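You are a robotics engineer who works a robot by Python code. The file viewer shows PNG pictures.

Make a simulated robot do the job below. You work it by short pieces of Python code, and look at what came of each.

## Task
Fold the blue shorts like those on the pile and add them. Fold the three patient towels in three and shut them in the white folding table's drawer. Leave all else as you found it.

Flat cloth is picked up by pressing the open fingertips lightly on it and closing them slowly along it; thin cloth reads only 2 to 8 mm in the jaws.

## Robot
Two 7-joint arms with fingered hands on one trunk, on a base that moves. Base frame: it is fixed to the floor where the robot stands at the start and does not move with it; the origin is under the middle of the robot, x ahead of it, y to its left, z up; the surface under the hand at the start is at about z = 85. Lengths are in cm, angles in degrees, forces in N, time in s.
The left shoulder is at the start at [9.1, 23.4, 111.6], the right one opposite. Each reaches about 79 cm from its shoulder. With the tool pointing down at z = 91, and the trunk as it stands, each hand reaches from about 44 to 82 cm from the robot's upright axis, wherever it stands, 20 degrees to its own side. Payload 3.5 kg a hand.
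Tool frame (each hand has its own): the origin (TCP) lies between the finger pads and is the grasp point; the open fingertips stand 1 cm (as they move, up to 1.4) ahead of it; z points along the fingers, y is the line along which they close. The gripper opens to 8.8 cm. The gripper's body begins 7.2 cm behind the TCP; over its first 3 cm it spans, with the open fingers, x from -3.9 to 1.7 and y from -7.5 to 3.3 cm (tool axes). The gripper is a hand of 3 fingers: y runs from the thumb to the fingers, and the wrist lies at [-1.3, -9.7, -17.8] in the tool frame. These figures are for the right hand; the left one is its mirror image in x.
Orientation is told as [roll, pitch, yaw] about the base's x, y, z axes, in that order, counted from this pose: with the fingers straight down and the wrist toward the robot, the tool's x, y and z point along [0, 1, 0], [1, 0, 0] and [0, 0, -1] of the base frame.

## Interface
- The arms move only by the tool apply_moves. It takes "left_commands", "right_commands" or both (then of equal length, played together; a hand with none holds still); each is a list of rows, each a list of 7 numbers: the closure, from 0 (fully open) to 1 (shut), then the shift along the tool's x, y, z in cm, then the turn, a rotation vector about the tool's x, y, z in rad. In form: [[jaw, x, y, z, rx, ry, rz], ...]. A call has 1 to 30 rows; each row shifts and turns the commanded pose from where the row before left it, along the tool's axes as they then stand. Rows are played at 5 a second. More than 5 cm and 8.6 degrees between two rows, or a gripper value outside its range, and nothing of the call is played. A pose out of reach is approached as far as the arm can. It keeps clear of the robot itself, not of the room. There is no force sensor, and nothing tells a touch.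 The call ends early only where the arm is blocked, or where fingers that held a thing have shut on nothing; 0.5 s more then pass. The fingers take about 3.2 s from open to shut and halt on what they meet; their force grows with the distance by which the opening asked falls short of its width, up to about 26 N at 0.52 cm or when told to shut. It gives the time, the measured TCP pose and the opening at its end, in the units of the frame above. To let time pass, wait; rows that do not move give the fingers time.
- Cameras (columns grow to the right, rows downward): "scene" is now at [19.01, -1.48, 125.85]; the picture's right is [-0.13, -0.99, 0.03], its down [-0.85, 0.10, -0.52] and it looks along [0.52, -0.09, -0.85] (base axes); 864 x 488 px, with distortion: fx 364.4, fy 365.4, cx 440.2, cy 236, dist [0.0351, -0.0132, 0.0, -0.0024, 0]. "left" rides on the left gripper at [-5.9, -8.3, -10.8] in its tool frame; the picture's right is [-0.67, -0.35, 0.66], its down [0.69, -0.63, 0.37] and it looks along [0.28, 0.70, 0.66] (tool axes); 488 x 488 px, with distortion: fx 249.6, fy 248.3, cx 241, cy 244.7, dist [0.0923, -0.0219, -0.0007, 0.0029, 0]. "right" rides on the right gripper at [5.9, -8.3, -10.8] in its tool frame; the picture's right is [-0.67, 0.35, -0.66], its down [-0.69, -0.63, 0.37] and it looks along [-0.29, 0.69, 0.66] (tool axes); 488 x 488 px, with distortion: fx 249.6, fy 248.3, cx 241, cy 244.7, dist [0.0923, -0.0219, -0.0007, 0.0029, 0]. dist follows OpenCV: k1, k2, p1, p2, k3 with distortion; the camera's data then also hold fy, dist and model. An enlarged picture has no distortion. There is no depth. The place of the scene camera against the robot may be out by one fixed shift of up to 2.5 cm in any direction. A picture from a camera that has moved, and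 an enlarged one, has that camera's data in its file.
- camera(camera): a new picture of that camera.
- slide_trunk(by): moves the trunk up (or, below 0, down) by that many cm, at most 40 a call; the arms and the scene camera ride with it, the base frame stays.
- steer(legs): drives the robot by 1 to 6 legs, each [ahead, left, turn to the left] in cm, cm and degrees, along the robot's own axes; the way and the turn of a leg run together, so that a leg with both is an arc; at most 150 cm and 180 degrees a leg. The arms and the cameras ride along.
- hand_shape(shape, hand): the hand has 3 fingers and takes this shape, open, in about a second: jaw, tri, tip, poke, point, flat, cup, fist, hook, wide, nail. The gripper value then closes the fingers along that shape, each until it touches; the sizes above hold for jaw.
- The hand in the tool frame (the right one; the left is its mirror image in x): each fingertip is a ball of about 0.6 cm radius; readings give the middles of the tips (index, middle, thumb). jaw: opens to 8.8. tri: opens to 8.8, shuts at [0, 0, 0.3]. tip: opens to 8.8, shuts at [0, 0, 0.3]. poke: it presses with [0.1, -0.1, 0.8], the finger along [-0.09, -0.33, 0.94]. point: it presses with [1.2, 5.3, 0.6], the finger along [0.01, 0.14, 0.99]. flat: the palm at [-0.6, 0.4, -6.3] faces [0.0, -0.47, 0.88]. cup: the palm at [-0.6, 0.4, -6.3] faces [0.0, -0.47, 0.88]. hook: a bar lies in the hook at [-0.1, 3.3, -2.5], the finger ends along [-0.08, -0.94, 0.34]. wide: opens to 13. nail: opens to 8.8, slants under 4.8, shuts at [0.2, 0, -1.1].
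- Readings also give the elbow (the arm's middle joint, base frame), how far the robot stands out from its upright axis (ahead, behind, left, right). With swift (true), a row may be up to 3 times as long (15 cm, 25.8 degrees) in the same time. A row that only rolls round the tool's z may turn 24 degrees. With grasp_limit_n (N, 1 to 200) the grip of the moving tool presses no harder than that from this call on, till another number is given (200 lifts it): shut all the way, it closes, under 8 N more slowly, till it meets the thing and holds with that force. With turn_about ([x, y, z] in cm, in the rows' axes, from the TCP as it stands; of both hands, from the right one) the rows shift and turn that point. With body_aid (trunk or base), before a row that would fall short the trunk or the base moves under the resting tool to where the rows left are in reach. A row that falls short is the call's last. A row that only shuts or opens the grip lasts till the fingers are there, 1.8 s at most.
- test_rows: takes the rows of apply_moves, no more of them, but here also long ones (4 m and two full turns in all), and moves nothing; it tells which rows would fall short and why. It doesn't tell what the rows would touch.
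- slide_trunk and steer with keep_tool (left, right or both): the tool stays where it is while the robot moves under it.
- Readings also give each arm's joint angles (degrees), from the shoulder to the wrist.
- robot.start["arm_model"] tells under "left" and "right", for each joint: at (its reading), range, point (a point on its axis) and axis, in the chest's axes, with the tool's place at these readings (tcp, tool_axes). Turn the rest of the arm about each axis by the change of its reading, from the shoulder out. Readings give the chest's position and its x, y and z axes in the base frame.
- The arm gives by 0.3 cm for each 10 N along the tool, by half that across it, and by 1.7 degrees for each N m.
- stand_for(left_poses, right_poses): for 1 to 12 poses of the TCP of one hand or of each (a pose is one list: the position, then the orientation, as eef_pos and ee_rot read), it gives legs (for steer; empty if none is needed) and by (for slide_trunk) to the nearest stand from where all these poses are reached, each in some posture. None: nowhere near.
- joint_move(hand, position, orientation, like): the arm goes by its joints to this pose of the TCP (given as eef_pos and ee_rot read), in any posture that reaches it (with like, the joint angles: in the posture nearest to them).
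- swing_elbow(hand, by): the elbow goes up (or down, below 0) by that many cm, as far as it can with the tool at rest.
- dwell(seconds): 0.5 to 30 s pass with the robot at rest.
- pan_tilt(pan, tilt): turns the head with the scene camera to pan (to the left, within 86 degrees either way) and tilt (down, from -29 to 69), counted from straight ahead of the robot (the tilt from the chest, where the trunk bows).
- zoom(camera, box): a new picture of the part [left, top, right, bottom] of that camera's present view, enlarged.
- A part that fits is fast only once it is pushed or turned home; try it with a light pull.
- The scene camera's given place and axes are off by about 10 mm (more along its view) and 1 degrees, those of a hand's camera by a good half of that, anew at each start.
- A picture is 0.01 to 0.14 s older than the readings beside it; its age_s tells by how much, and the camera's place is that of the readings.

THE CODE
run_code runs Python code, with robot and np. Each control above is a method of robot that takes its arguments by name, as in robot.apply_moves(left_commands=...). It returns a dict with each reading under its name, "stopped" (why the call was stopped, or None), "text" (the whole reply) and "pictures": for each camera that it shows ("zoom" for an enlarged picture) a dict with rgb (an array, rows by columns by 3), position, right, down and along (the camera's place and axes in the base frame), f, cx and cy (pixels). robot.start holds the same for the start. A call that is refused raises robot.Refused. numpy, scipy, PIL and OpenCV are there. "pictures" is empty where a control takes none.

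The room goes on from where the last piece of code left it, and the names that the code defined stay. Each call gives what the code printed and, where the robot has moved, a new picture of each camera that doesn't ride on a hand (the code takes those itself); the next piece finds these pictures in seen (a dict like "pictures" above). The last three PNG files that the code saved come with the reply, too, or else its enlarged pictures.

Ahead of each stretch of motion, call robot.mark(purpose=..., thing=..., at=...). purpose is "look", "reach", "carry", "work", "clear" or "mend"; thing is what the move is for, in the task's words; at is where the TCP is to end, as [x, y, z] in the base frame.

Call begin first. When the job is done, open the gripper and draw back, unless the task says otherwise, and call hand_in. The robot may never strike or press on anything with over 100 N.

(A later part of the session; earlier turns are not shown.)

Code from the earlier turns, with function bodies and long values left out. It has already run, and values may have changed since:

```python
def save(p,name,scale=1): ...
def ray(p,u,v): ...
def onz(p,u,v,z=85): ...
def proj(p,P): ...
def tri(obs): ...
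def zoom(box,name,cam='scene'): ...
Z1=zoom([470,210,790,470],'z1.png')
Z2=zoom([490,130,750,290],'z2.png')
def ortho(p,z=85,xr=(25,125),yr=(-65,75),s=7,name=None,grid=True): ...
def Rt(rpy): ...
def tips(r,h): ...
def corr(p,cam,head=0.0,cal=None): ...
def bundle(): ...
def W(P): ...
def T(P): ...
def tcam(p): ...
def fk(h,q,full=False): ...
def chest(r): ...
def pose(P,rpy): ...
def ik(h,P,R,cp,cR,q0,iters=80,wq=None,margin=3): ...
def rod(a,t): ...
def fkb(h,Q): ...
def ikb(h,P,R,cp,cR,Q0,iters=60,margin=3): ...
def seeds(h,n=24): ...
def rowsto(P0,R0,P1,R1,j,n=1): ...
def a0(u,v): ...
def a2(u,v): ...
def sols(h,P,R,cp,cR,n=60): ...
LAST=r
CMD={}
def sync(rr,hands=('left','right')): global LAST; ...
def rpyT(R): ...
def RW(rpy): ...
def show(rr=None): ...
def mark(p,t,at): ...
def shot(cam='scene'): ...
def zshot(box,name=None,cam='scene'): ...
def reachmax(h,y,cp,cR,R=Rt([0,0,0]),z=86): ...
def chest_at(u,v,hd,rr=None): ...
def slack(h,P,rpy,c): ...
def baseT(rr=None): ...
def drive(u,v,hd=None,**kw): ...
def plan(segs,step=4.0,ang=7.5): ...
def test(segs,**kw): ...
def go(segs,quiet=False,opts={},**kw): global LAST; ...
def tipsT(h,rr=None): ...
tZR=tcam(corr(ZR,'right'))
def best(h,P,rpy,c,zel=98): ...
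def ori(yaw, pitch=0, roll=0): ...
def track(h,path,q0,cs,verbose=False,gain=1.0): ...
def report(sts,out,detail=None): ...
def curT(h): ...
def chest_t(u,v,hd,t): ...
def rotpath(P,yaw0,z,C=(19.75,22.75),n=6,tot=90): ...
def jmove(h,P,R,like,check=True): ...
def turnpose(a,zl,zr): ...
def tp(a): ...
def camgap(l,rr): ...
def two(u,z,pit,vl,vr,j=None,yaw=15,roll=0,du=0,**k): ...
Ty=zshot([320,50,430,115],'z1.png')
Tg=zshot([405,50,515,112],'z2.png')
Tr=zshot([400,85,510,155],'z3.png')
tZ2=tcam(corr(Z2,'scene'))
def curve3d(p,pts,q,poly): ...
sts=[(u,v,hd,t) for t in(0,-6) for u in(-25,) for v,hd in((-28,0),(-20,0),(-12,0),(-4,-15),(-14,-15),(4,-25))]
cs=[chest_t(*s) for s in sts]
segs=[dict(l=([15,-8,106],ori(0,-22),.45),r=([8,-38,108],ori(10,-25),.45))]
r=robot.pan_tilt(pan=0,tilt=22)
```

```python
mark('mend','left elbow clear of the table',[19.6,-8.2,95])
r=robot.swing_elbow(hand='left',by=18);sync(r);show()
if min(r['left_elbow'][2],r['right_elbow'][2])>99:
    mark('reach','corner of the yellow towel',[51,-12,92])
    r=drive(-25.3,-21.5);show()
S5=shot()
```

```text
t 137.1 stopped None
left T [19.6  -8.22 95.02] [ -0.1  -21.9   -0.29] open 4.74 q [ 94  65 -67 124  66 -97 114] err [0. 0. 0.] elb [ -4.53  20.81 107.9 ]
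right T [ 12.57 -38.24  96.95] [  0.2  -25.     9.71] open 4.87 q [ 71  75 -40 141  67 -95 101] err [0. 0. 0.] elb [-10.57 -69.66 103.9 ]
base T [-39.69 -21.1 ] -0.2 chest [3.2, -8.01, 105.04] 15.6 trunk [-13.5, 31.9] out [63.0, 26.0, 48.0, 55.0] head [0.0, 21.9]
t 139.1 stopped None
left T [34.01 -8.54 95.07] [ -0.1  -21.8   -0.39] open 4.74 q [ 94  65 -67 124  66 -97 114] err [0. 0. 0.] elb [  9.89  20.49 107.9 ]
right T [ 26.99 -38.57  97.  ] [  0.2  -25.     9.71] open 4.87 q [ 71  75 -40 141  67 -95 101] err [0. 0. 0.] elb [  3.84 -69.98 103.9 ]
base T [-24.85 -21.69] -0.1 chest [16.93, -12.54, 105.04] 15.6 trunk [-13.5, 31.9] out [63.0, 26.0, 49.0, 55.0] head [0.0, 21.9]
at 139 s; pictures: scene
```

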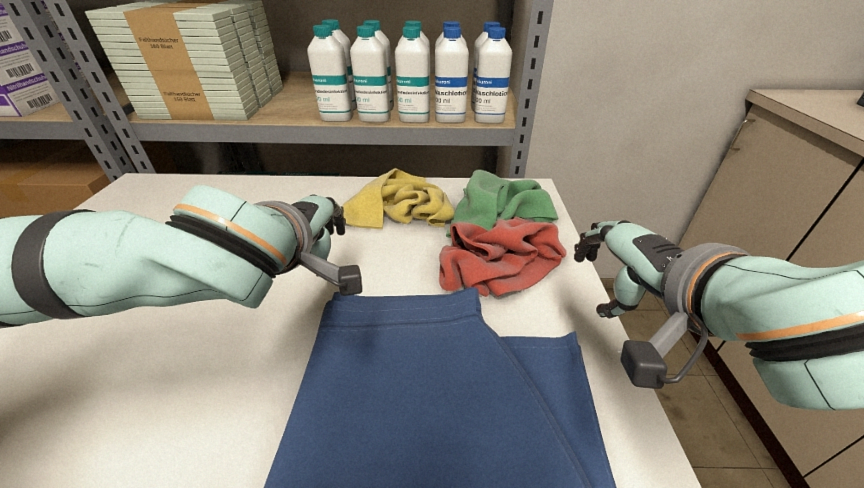

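```python
segs=[dict(l=([46,-10,92.5],ori(20,-16),.5)),dict(l=([52.4,-10.1,88.8],ori(30,-10),.5)),dict(l=([52.9,-9.9,86.35],ori(30,-10),.5),n=3)]
if test(segs):
    r=go(segs[:2],quiet=True)
    L1=shot('left');save(L1,'z1.png',2)
    ortho(L1,z=85.45,xr=(42,66),yr=(-24,2),s=25,name='o0.png');show()
```

```text
9 rows: every row is in reach
t 141.3 stopped None
left T [ 52.46 -10.12  88.81] [  0.   -10.3   30.11] open 4.43 q [101  26 -71  45  68 -90 103] err [ 0.06 -0.02  0.01] elb [ 16.65   1.02 105.  ]
right T [ 27.02 -38.63  96.95] [  0.3  -25.     9.71] open 4.87 q [ 71  75 -40 141  67 -95 101] err [ 0.03 -0.06 -0.05] elb [  3.84 -69.98 103.9 ]
base T [-24.86 -21.69] -0.1 chest [16.95, -12.61, 105.09] 15.6 trunk [-13.5, 31.9] out [82.0, 26.0, 31.0, 55.0] head [0.0, 21.9]
at 141 s; pictures: scene, z1.png, o0.png
```

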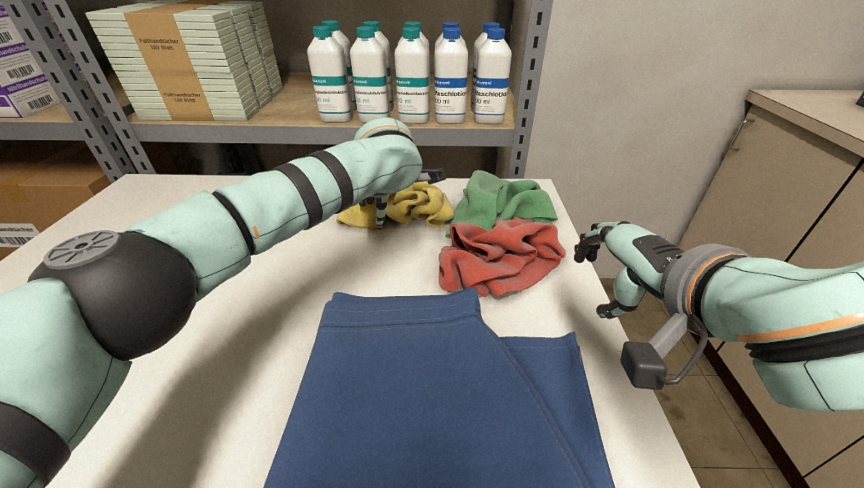

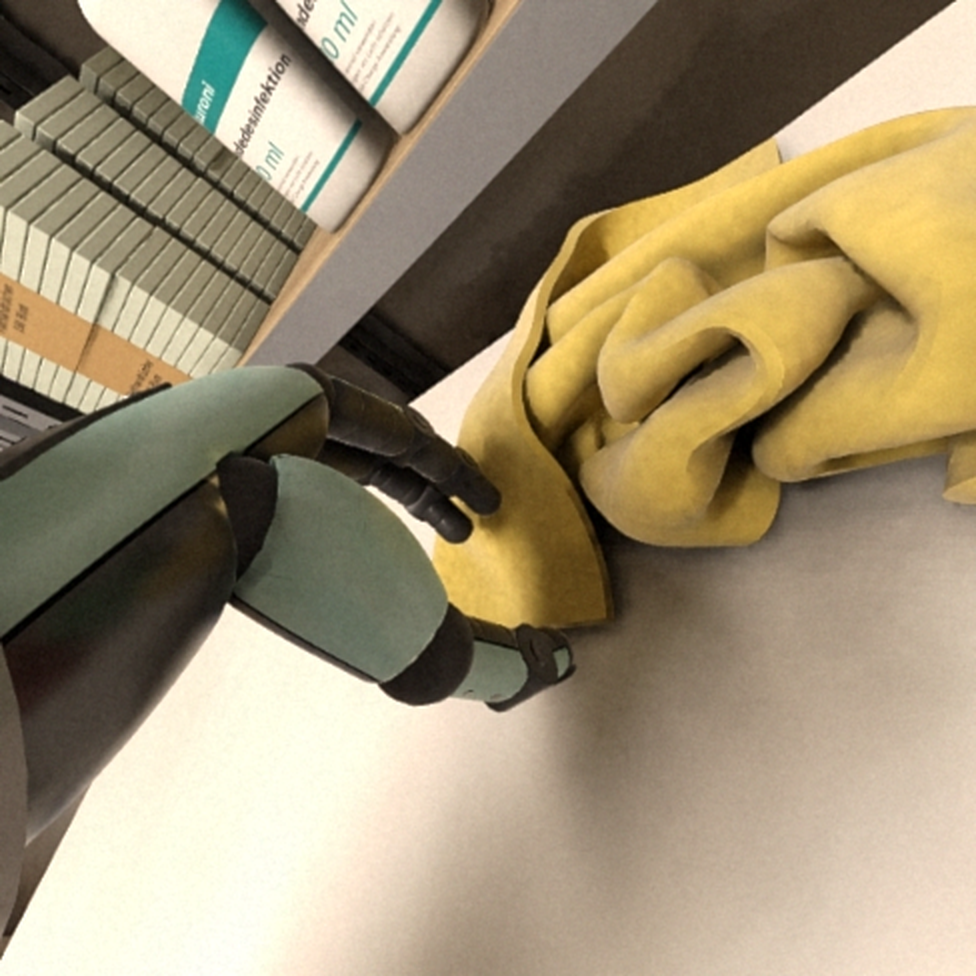

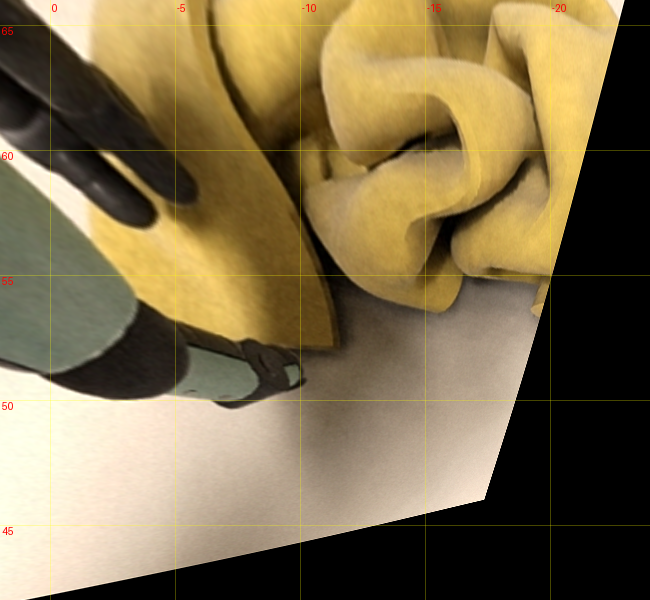

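```python
segs=[dict(l=([53.3,-9.7,86.3],ori(30,-10),.5),n=3),dict(l=([53.5,-9.6,86.05],ori(30,-12),.8),n=7)]
if test(segs):
    r=go(segs);print(tipsT('left'))
    L1=zshot([170,180,370,380],'z1.png','left')
```

```text
10 rows: every row is in reach
t 143.8 stopped None
left T [53.57 -9.6  86.23] [ -0.2  -12.    30.11] open 1.67 q [100  23 -72  40  63 -84 101] err [ 0.07 -0.    0.18] elb [ 16.55  -0.06 103.6 ]
right T [ 26.99 -38.65  96.96] [  0.3  -25.     9.71] open 4.87 q [ 71  75 -40 141  67 -94 101] err [ 0.   -0.08 -0.04] elb [  3.84 -69.98 103.9 ]
base T [-24.86 -21.69] -0.1 chest [16.89, -12.6, 105.1] 15.5 trunk [-13.5, 31.9] out [82.0, 26.0, 30.0, 55.0] head [0.0, 21.9]
[[ 55.19  -9.22  86.16]
 [ 54.44  -8.02  86.23]
 [ 52.47 -10.26  85.72]]
at 144 s; pictures: scene, z1.png
```

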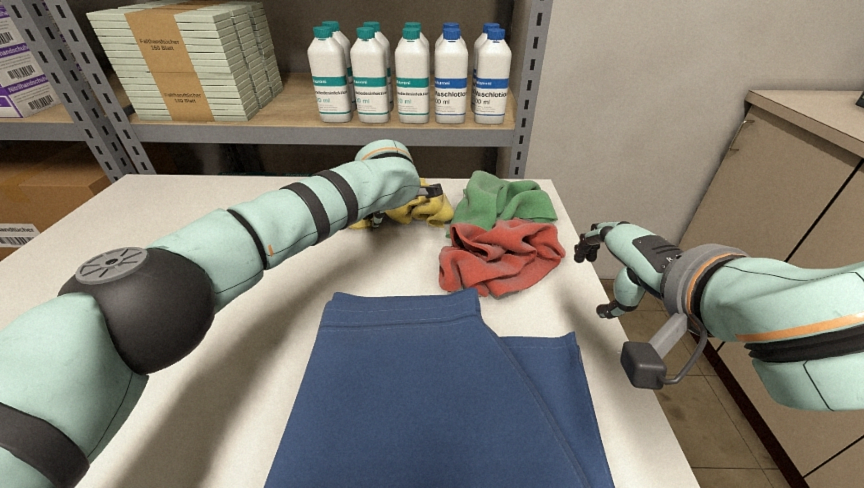

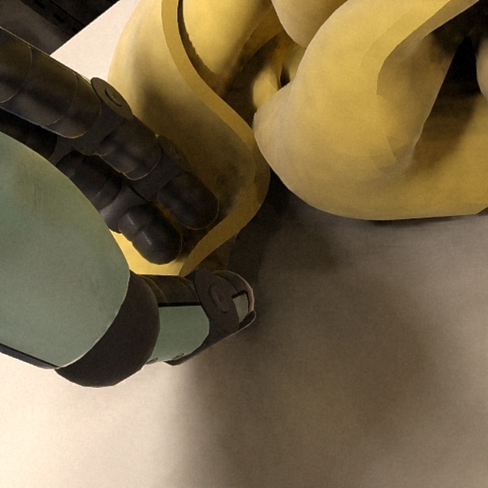

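```python
r=go([dict(l=([53.5,-9.6,86.1],ori(30,-12),1),n=5),dict(l=(None,None,1),n=1)])
mark('carry','yellow towel, to spread it',[42,2,105])
segs=[dict(l=([52.5,-9,91],ori(25,-15),1),n=2),dict(l=([47,-3,101],ori(0,-25),1),step=3)]
if test(segs): r=go(segs)
L1=shot('left');save(L1,'z1.png',1.5)
```

```text
t 145.4 stopped None
left T [53.57 -9.63 86.14] [ -0.2  -12.    30.11] open 0.56 q [100  23 -72  40  63 -84 101] err [ 0.07 -0.03  0.04] elb [ 16.55  -0.06 103.5 ]
right T [ 27.   -38.65  96.95] [  0.3  -25.     9.71] open 4.87 q [ 71  75 -40 141  67 -95 101] err [ 0.01 -0.08 -0.05] elb [  3.84 -69.98 103.9 ]
base T [-24.86 -21.69] -0.1 chest [16.91, -12.61, 105.09] 15.6 trunk [-13.5, 31.9] out [81.0, 26.0, 30.0, 55.0] head [0.0, 21.9]
7 rows: every row is in reach
t 147.9 stopped None
left T [ 46.92  -2.94 100.99] [  0.   -24.9    0.11] open 0.22 q [ 98  63 -64  93  64 -73  84] err [-0.08  0.06 -0.01] elb [ 10.74  19.08 109.3 ]
right T [ 27.02 -38.57  96.96] [  0.2  -25.     9.71] open 4.87 q [ 71  75 -40 141  67 -95 101] err [ 0.03 -0.   -0.04] elb [  3.84 -69.98 103.9 ]
base T [-24.86 -21.69] -0.1 chest [16.97, -12.55, 105.02] 15.6 trunk [-13.5, 31.9] out [74.0, 26.0, 48.0, 55.0] head [0.0, 21.9]
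at 148 s; pictures: scene, z1.png
```

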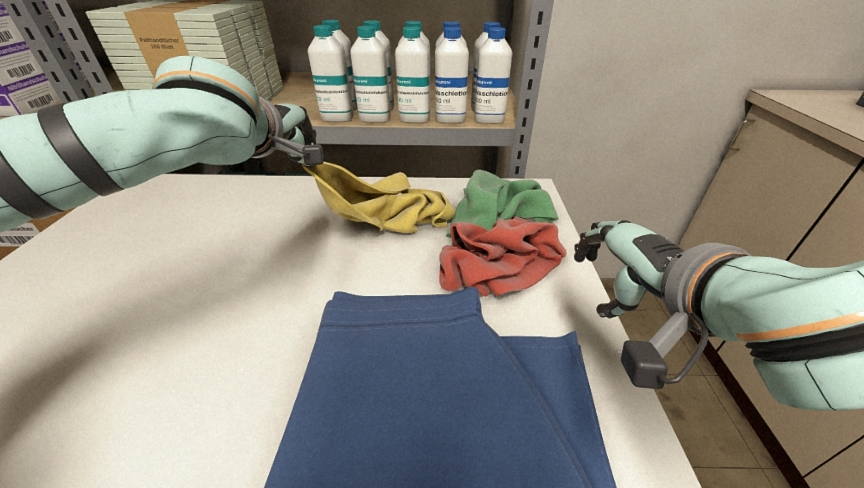

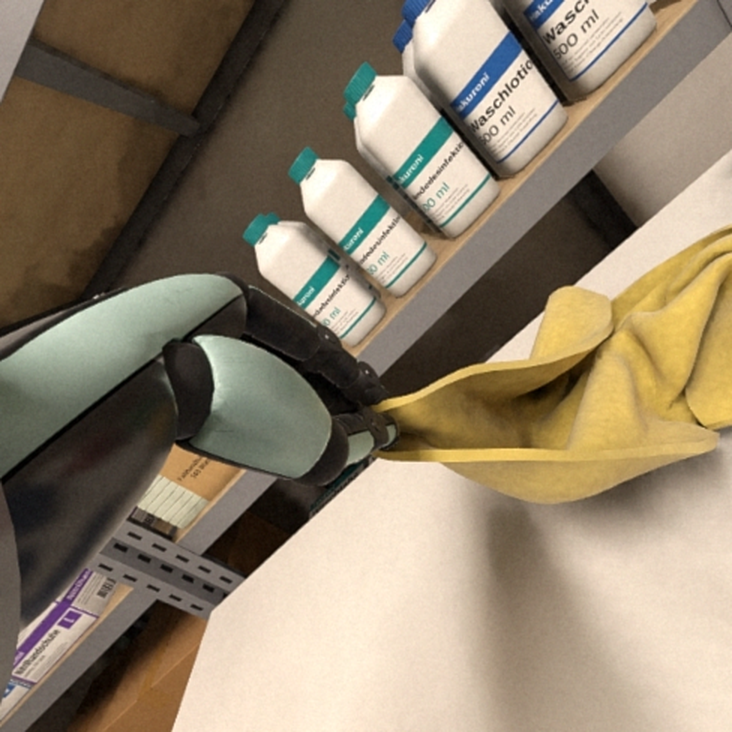

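```python
mark('carry','yellow towel, to spread it',[32,14,135])
segs=[dict(l=([43,-3,112],ori(-15,-32),1),step=3.5),dict(l=([41,-6,122],ori(-30,-40),1),step=3.5)]
if test(segs):
    r=go(segs,quiet=True)
    r=robot.slide_trunk(by=13);sync(r);show()
r=robot.pan_tilt(pan=5,tilt=22);sync(r)
S5=shot()
```

```text
8 rows: every row is in reach
t 152.4 stopped None
left T [ 41.1   -5.96 134.86] [  0.1  -40.   -30.09] open 0.19 q [ 91  58 -39  78  90 -58  29] err [0. 0. 0.] elb [  5.9   18.13 125.9 ]
right T [ 27.11 -38.54 109.83] [  0.2  -25.1    9.71] open 4.87 q [ 58  63 -38 129  60 -91  89] err [0. 0. 0.] elb [  0.32 -68.02 113.9 ]
base T [-24.87 -21.68] -0.1 chest [12.06, -11.02, 118.9] 5.7 trunk [-26.5, 18.9] out [68.0, 26.0, 48.0, 53.0] head [0.0, 21.9]
at 154 s; pictures: scene
```

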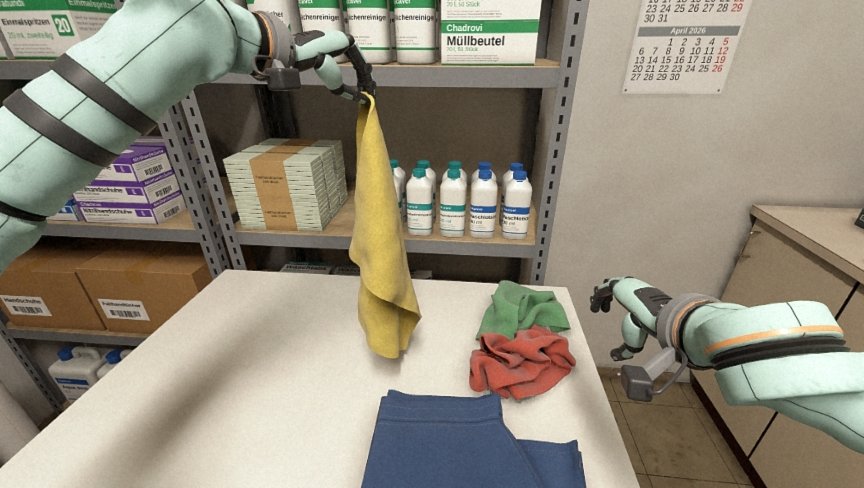

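```python
Ha=zshot([290,70,490,380],'z1.png')
Hb=zshot([330,210,440,320],'z2.png')
R1=shot('right');save(R1,'z3.png',1.5)
```

```text
at 158 s; pictures: z1.png, z2.png, z3.png
```

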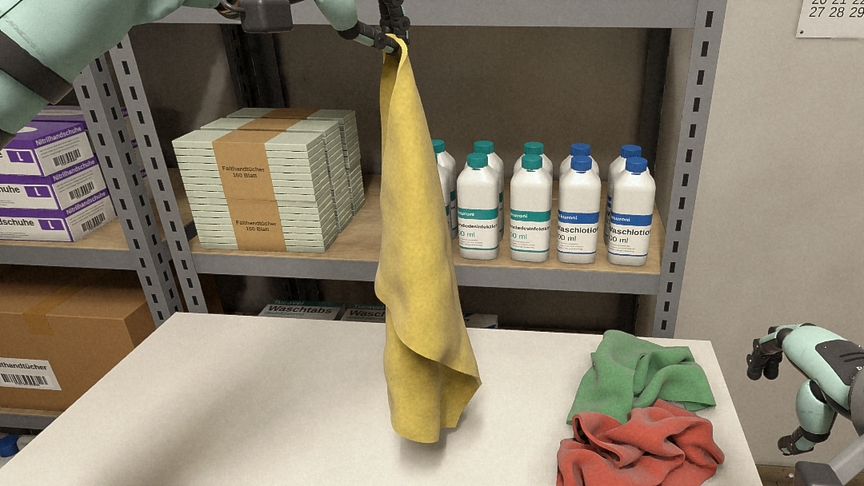

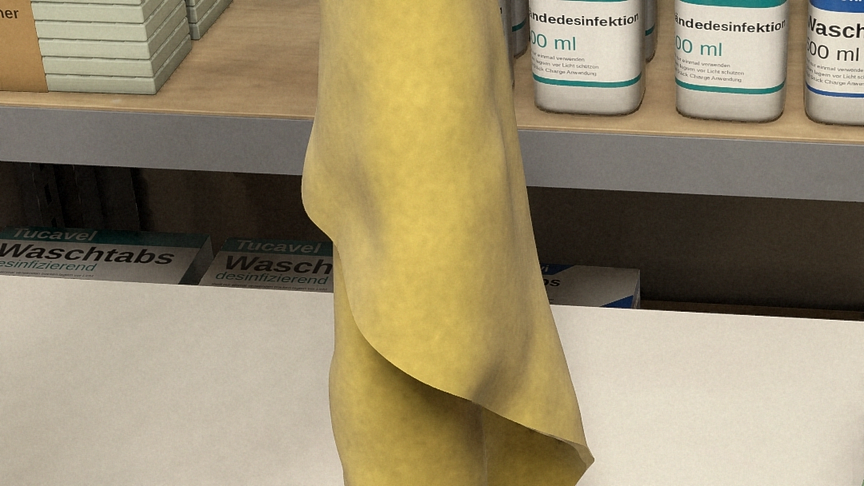

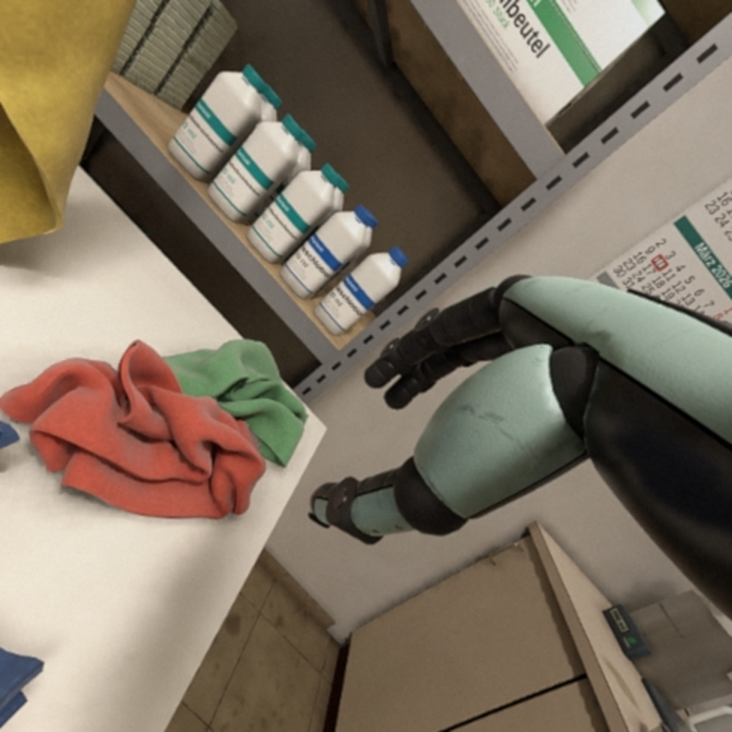

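```python
def hk(h,d): return T(CMD[h][0])+d
sync(LAST)
for yaw in(55,45,35):
    segs=[dict(l=([38,-14,137],ori(yaw,-25),1),r=([27,-40,112],ori(30,-45),.3))]
    if test(segs): break
mark('carry','yellow towel, to spread it',[28,17,137])
r=go(segs,quiet=True)
r=drive(-35,9);show()
r=robot.pan_tilt(pan=0,tilt=22);sync(r)
S5=shot();Ha=zshot([300,60,500,400],'z1.png')
R1=shot('right');save(R1,'z3.png',1.5)
```

```text
12 rows: left hand would fall short: row 12 (row 12: the arm is stretched; short by 0.6 cm and 6.0 degrees; the last pose is in reach with the trunk moved by 10.0 cm; with body_aid the robot looks for a place from which the rows are in reach)
11 rows: every row is in reach
t 166.7 stopped None
left T [ 27.88  17.03 136.99] [ -0.1  -24.9   44.91] open 0.0 q [ 126   16  -63   31   82 -132  115] err [0. 0. 0.] elb [ -4.05  23.36 135.8 ]
right T [ 16.96  -8.95 112.06] [  0.2  -45.1   29.81] open 6.29 q [ 38  72 -26 129  38 -39  64] err [0. 0. 0.] elb [-17.23 -41.58 112.2 ]
base T [-35.01   8.89] -0.1 chest [11.29, 21.34, 118.9] 5.7 trunk [-26.5, 19.0] out [65.0, 26.0, 30.0, 58.0] head [5.1, 21.9]
at 169 s; pictures: scene, z1.png, z3.png
```

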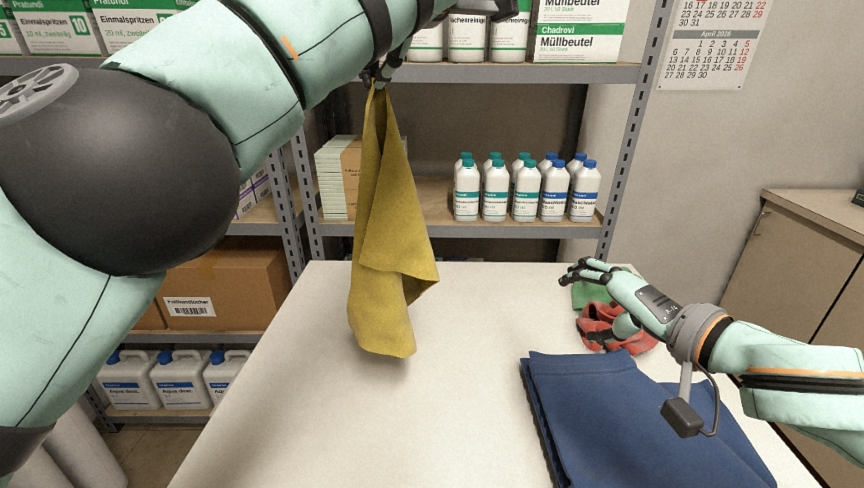

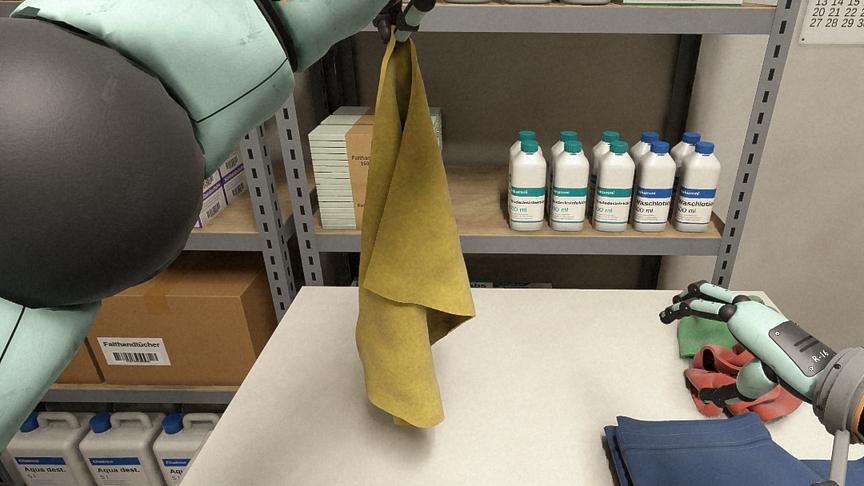

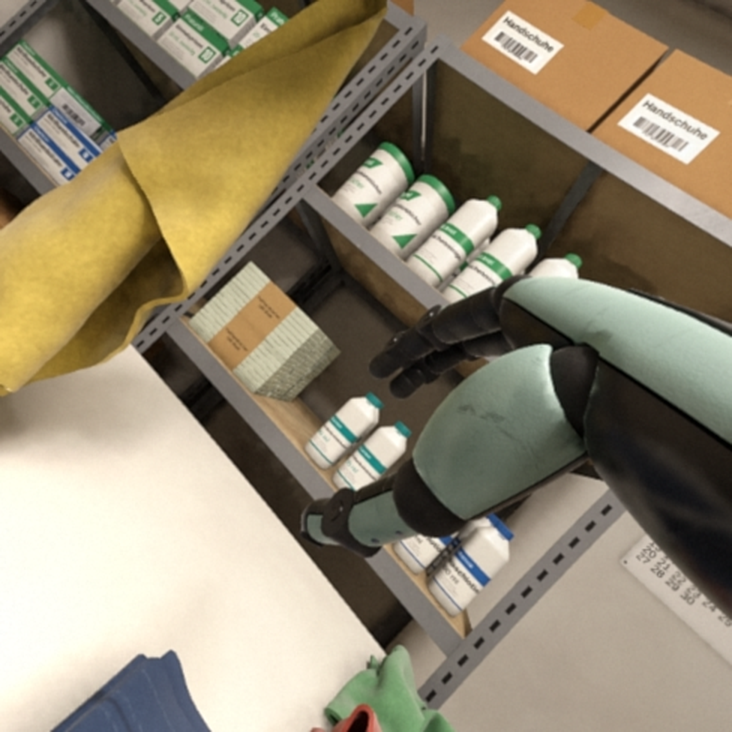

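```python
L1=zshot([200,220,340,360],'z1.png','left');Hg=zshot([345,45,425,115],'z2.png')
print(LAST['left_fingertips'])
print('C2',tri([(Ha,364,286),(R1,117/1.5,140/1.5)]),'fold',tri([(Ha,475,315),(R1,187/1.5,298/1.5)]))
```

```text
[[-0.5, 0.77, 0.5], [0.57, 0.22, 0.25], [-0.3, -0.19, 0.05]]
C2 (array([ 26.08,  21.75, 113.07]), [np.float64(0.07983391332053308), np.float64(0.0798339133205111)]) fold (array([ 29.13,  10.37, 107.82]), [np.float64(0.3886806543620669), np.float64(0.388680654362079)])
at 173 s; pictures: z1.png, z2.png
```

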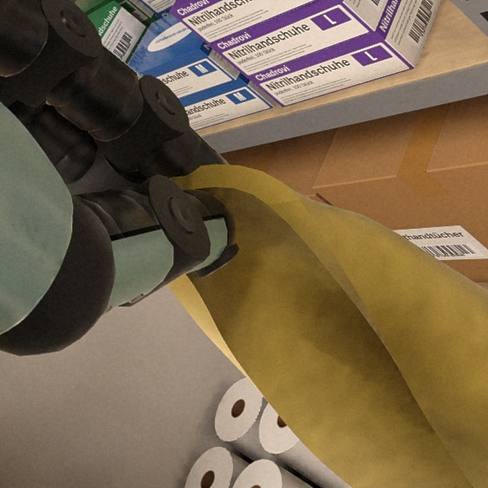

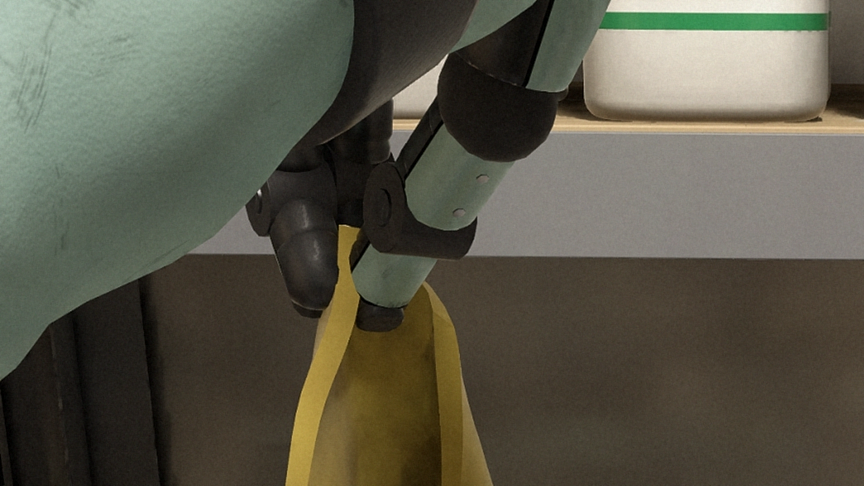

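```python
mark('work','spread the yellow towel',[38,40,95])
segs=[dict(l=([14,12,135],ori(42,-25),1),r=([12,-8,108],ori(15,-30),.4),step=3),dict(l=([19,17.5,128],ori(42,-20),1),step=2.5),dict(l=([30,30,110],ori(38,-15),1),step=2.5),dict(l=([38,40,96],ori(15,-8),1),step=2.5)]
if test(segs): r=go(segs)
r=robot.pan_tilt(pan=8,tilt=42);sync(r)
S5=shot();ortho(S5,z=86,xr=(-5,60),yr=(-15,55),s=12,name='o0.png')
```

```text
28 rows: every row is in reach
t 179.8 stopped None
left T [38.02 39.92 96.04] [-0.2  -8.2  15.11] open 0.0 q [ 84  47 -84  52  75 -51  68] err [ 0.02 -0.08  0.04] elb [ -1.6   45.22 118.5 ]
right T [ 12.02  -8.07 107.95] [  0.1  -30.2   14.81] open 5.39 q [ 44  66 -32 141  50 -84  87] err [ 0.02 -0.07 -0.05] elb [-14.33 -39.76 111.2 ]
base T [-35.     8.87] -0.1 chest [11.34, 21.37, 118.89] 5.7 trunk [-26.5, 19.0] out [76.0, 26.0, 43.0, 56.0] head [0.1, 21.9]
at 181 s; pictures: scene, o0.png
```

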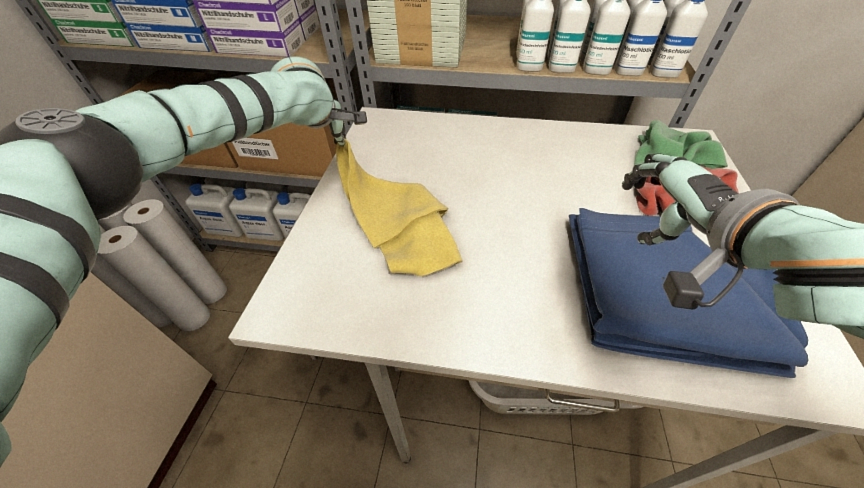

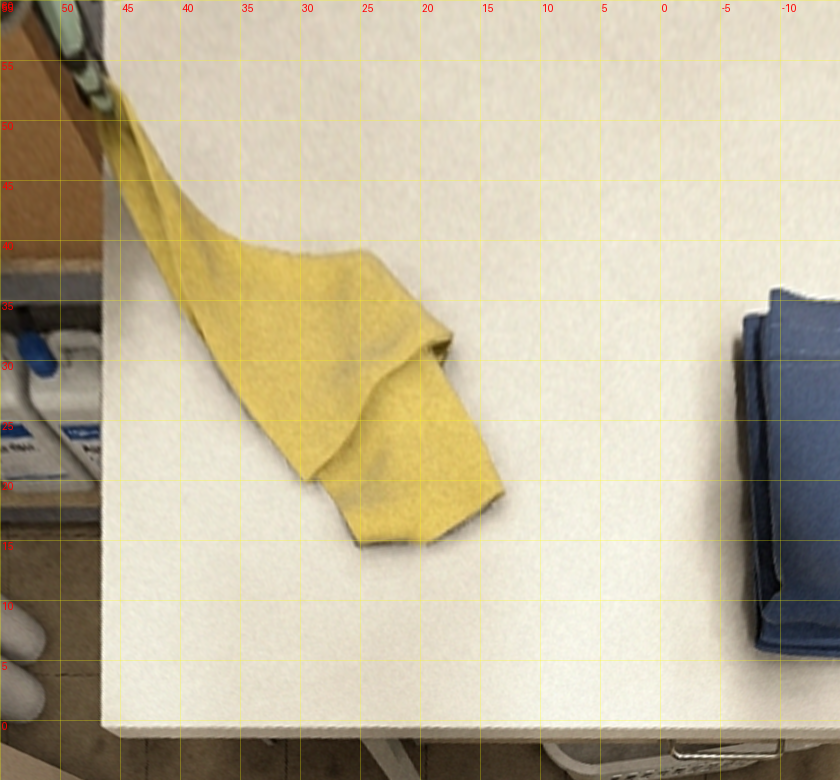

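```python
Ha=zshot([330,160,480,290],'z1.png')
Hb=zshot([350,215,420,275],'z2.png')
ortho(Ha,z=86,xr=(10,42),yr=(10,44),s=25,name='o0.png')
```

```text
at 181 s; pictures: z1.png, z2.png, o0.png
```

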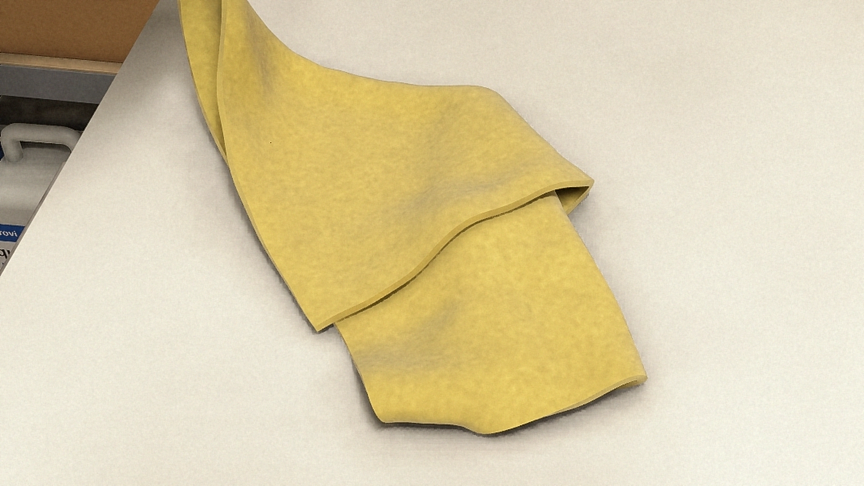

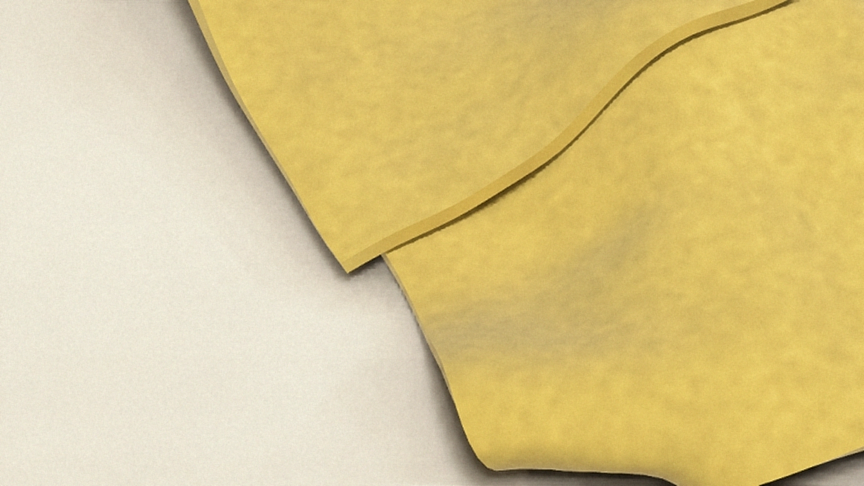

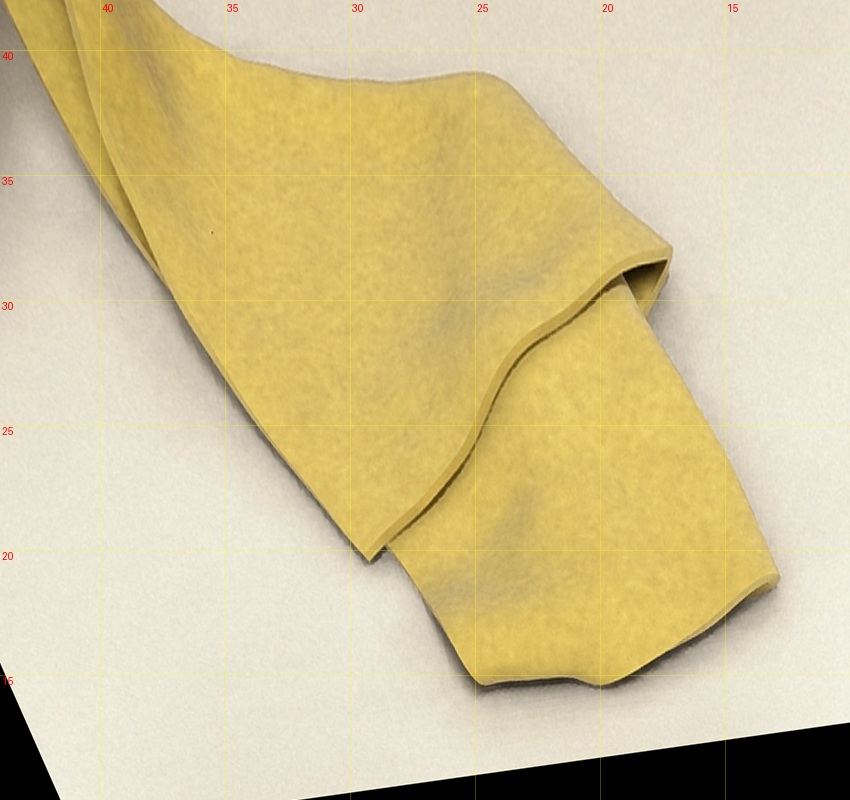

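```python
mark('reach','second corner of the yellow towel',[21,29,86.4])
segs=[dict(r=([18,18,96],ori(0,-18),.6)),dict(r=([20.4,28.8,89.5],ori(-15,-12),.62))]
if test(segs+[dict(r=([21,28.95,86.35],None,None))]):
    r=go(segs)
    R1=shot('right');save(R1,'z1.png',2)
```

```text
13 rows: right hand would fall short: row 12, 13 (row 12: the arm would meet the robot's body; short by 2.9 cm and 4.0 degrees; no clear posture reaches the last pose from here; it does with the base 7.1 cm ahead and 7.1 to the left; with body_aid the robot looks for a place from which the rows are in reach)
at 181 s; pictures: scene
```

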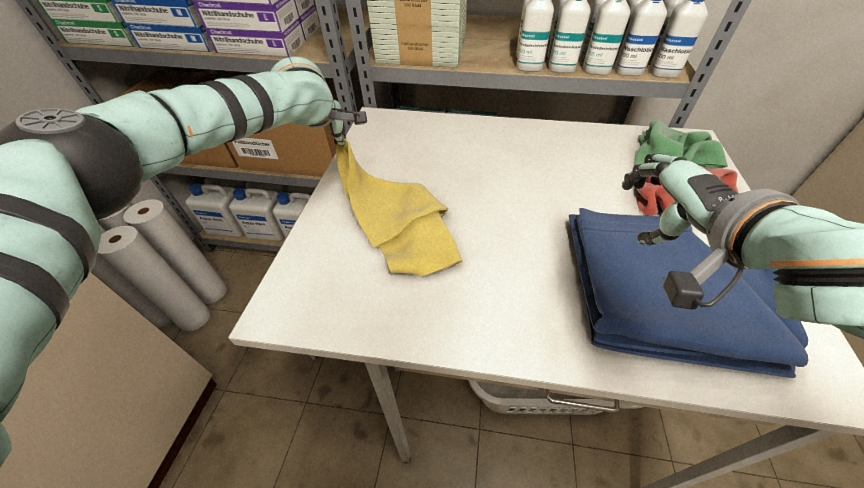

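```python
r=drive(-35,20,keep_tool='left');show()
segs=[dict(r=([18,20,96],ori(0,-18),.6)),dict(r=([20.4,28.8,89.5],ori(-12,-12),.62))]
if test(segs+[dict(r=([21,28.95,86.35],None,None))]):
    r=go(segs)
    R1=shot('right');save(R1,'z1.png',2)
```

```text
t 184.0 stopped None
left T [38.01 39.81 96.06] [-0.1  -8.2  15.11] open 0.0 q [ 88  36 -86  52  72 -60  83] err [0. 0. 0.] elb [  0.44  50.54 118.5 ]
right T [ 12.04   3.01 107.93] [  0.1  -30.2   14.71] open 5.39 q [ 44  66 -32 141  50 -84  87] err [0. 0. 0.] elb [-14.26 -28.66 111.21]
base T [-34.72  20.14] -0.2 chest [14.59, 31.97, 118.89] 5.7 trunk [-26.5, 19.0] out [76.0, 26.0, 38.0, 56.0] head [7.9, 42.1]
10 rows: every row is in reach
t 186.3 stopped None
left T [38.02 39.91 96.05] [-0.2  -8.2  15.11] open 0.0 q [ 88  36 -86  52  72 -60  83] err [ 0.01  0.11 -0.01] elb [  0.44  50.54 118.6 ]
right T [20.32 28.95 89.54] [ -0.3  -12.2  -11.79] open 3.32 q [  65    0  -57   69   36 -108  115] err [-0.08  0.15  0.04] elb [ -4.69   4.15 103.8 ]
base T [-34.73  20.13] -0.2 chest [14.67, 32.11, 118.94] 5.7 trunk [-26.5, 19.0] out [76.0, 26.0, 38.0, 31.0] head [7.9, 42.1]
at 186 s; pictures: scene, z1.png
```

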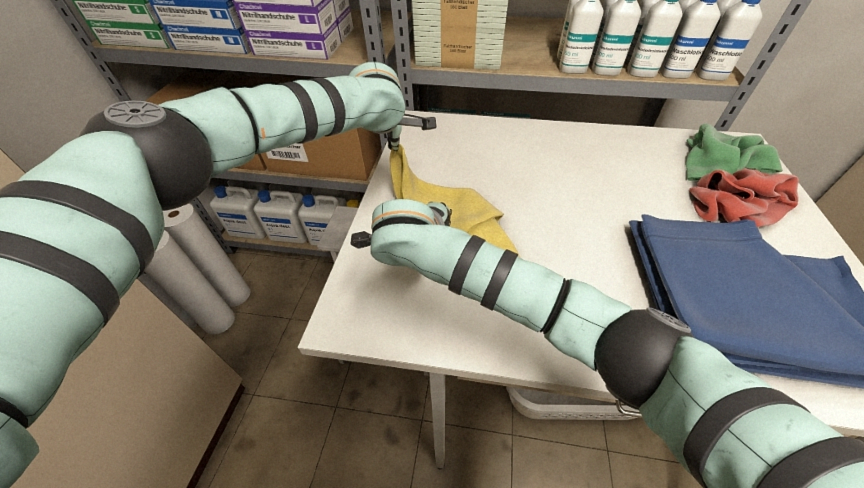

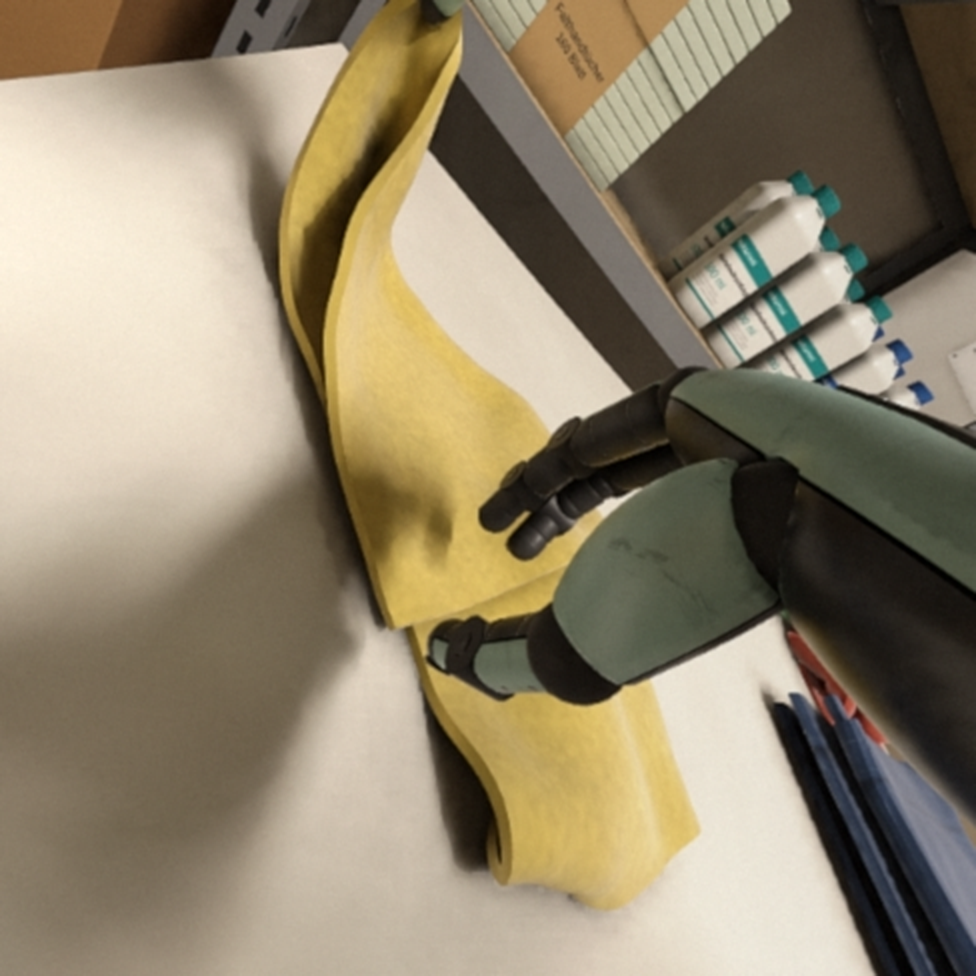

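```python
Rz=zshot([150,260,250,360],'z1.png','right')
print(tri([(R1,394/2,622/2),(Hb,352,260)]),tri([(R1,388/2,629/2),(Hb,349,274)]))
print(curve3d(R1,[(375/2,575/2),(352/2,510/2)],Hb,[(352,260),(300,185),(240,95),(195,0)]))
```

```text
(array([20.18, 29.3 , 85.76]), [np.float64(0.05215332138421469), np.float64(0.05215332138422594)]) (array([19.96, 29.33, 85.54]), [np.float64(0.0799240628315044), np.float64(0.07992406283151757)])
[[21.4  30.4  85.78  0.02]
 [23.16 31.97 85.9   0.02]]
at 186 s; pictures: z1.png
```

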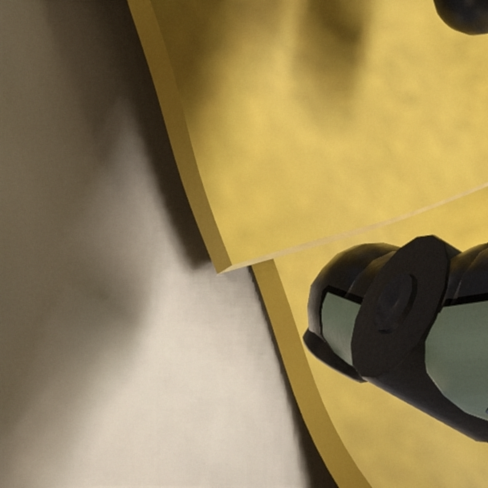

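```python
sync(LAST,['right'])
segs=[dict(r=([21.3,29.1,86.22],ori(-12,-10),.62),n=3),dict(r=([21.4,29.1,86.42],ori(-12,-10),.85),n=6)]
r=go(segs);print(tipsT('right'))
Rz=zshot([140,200,320,380],'z1.png','right')
```

```text
t 189.7 stopped None
left T [38.02 39.98 96.03] [-0.2  -8.2  15.11] open 0.0 q [ 88  36 -86  52  72 -60  83] err [ 0.01  0.17 -0.03] elb [  0.41  50.64 118.6 ]
right T [21.44 29.14 86.41] [  0.2   -9.8  -12.09] open 1.05 q [ 66  -2 -59  61  34 -99 112] err [ 0.04  0.04 -0.01] elb [ -4.82   4.94 104.  ]
base T [-34.73  20.13] -0.2 chest [14.68, 32.15, 118.94] 5.7 trunk [-26.5, 19.0] out [76.0, 26.0, 38.0, 31.0] head [7.9, 42.1]
[[22.61 29.41 86.26]
 [22.18 28.02 86.46]
 [20.96 29.36 86.26]]
at 190 s; pictures: scene, z1.png
```

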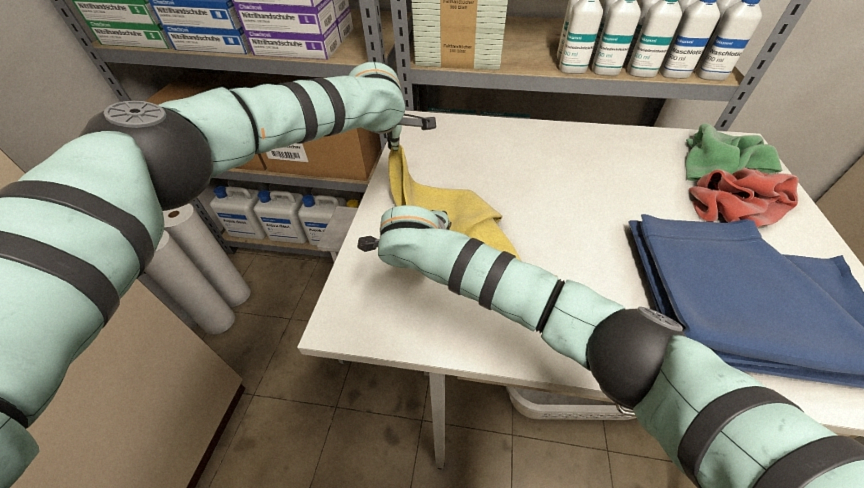

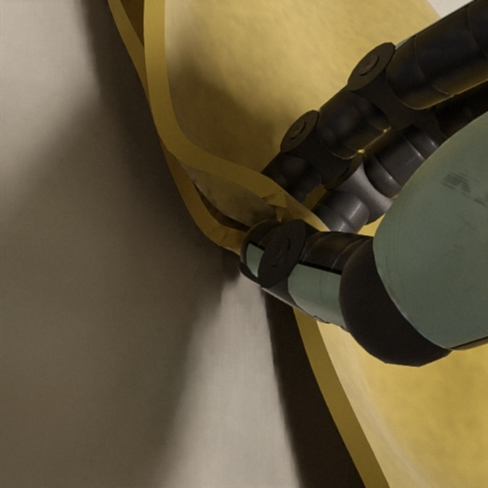

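```python
segs=[dict(r=([21.4,29.1,86.7],ori(-12,-10),1),n=4),dict(r=(None,None,1),n=2),dict(r=([21.6,28.6,90.5],ori(-10,-10),1),n=3)]
r=go(segs,opts=dict(grasp_limit_n=14));print(r['right_fingertips'])
R1=shot('right');save(R1,'z1.png',2)
```

```text
t 192.6 stopped None
left T [38.03 39.98 96.02] [-0.2  -8.2  15.11] open 0.0 q [ 88  36 -86  52  72 -60  84] err [ 0.02  0.17 -0.04] elb [  0.41  50.64 118.6 ]
right T [21.62 28.45 90.46] [  0.2   -9.6  -10.19] open 0.68 q [  67    2  -55   69   39 -105  110] err [ 0.02 -0.15 -0.04] elb [ -3.73   3.39 104.7 ]
base T [-34.73  20.13] -0.2 chest [14.73, 32.14, 118.85] 5.8 trunk [-26.5, 19.0] out [76.0, 26.0, 38.0, 31.0] head [7.9, 42.1]
[[0.41, 0.89, 0.28], [-0.96, 0.82, 0.16], [0.07, -0.48, 0.08]]
at 193 s; pictures: scene, z1.png
```

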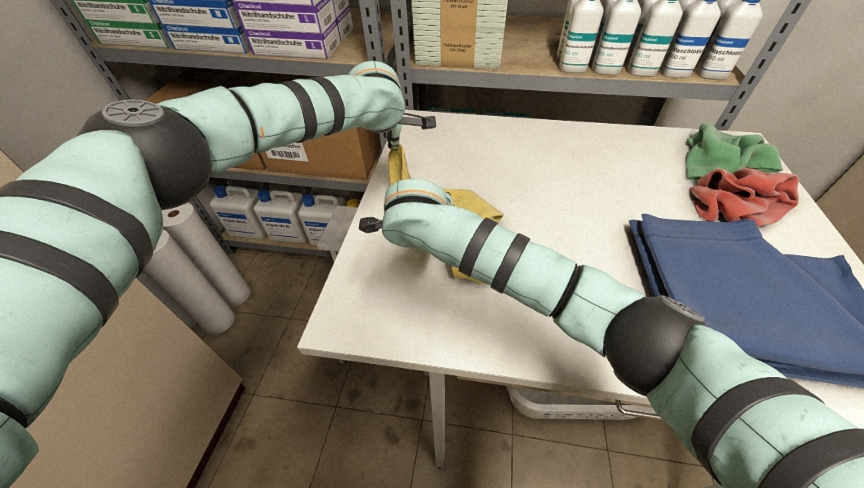

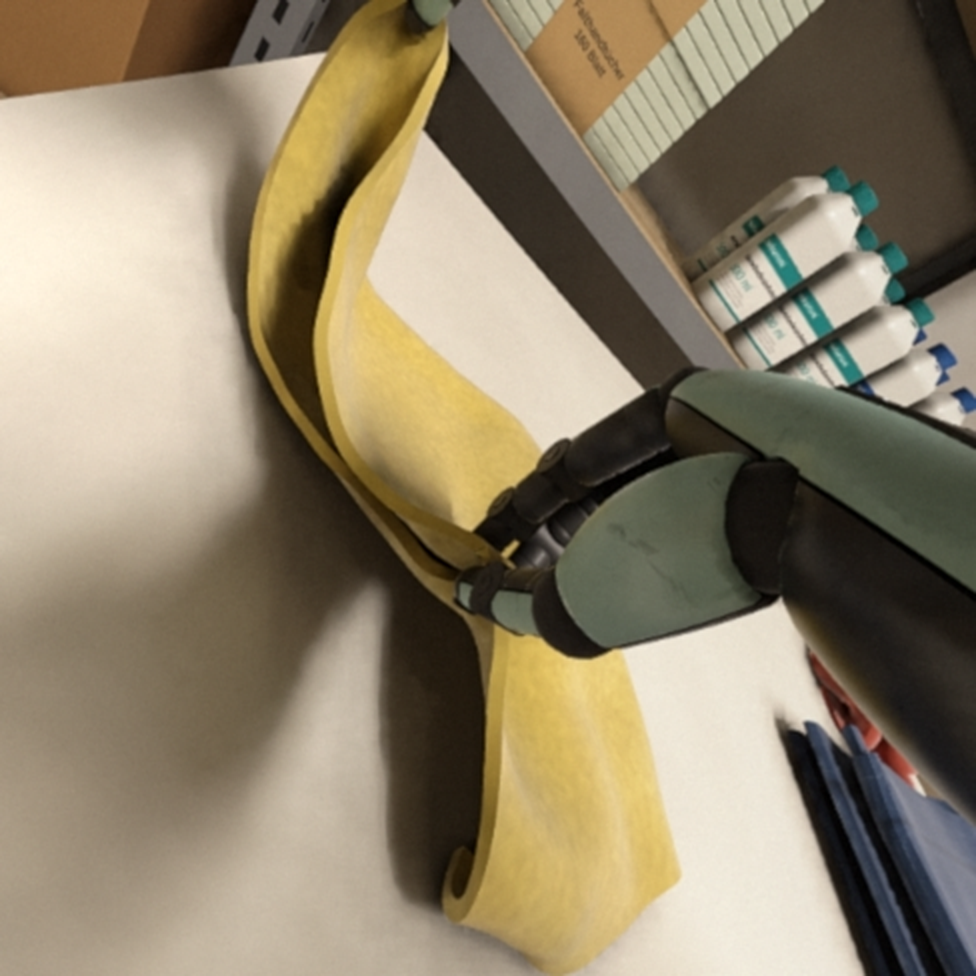

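```python
Rz=zshot([200,245,290,335],'z1.png','right')
L1=shot('left');save(L1,'z2.png',1.5)
print(proj(L1,T(LAST['right_eef_pos'])))
```

```text
[[-36352181.48 -28771558.12]]
at 193 s; pictures: z1.png, z2.png
```

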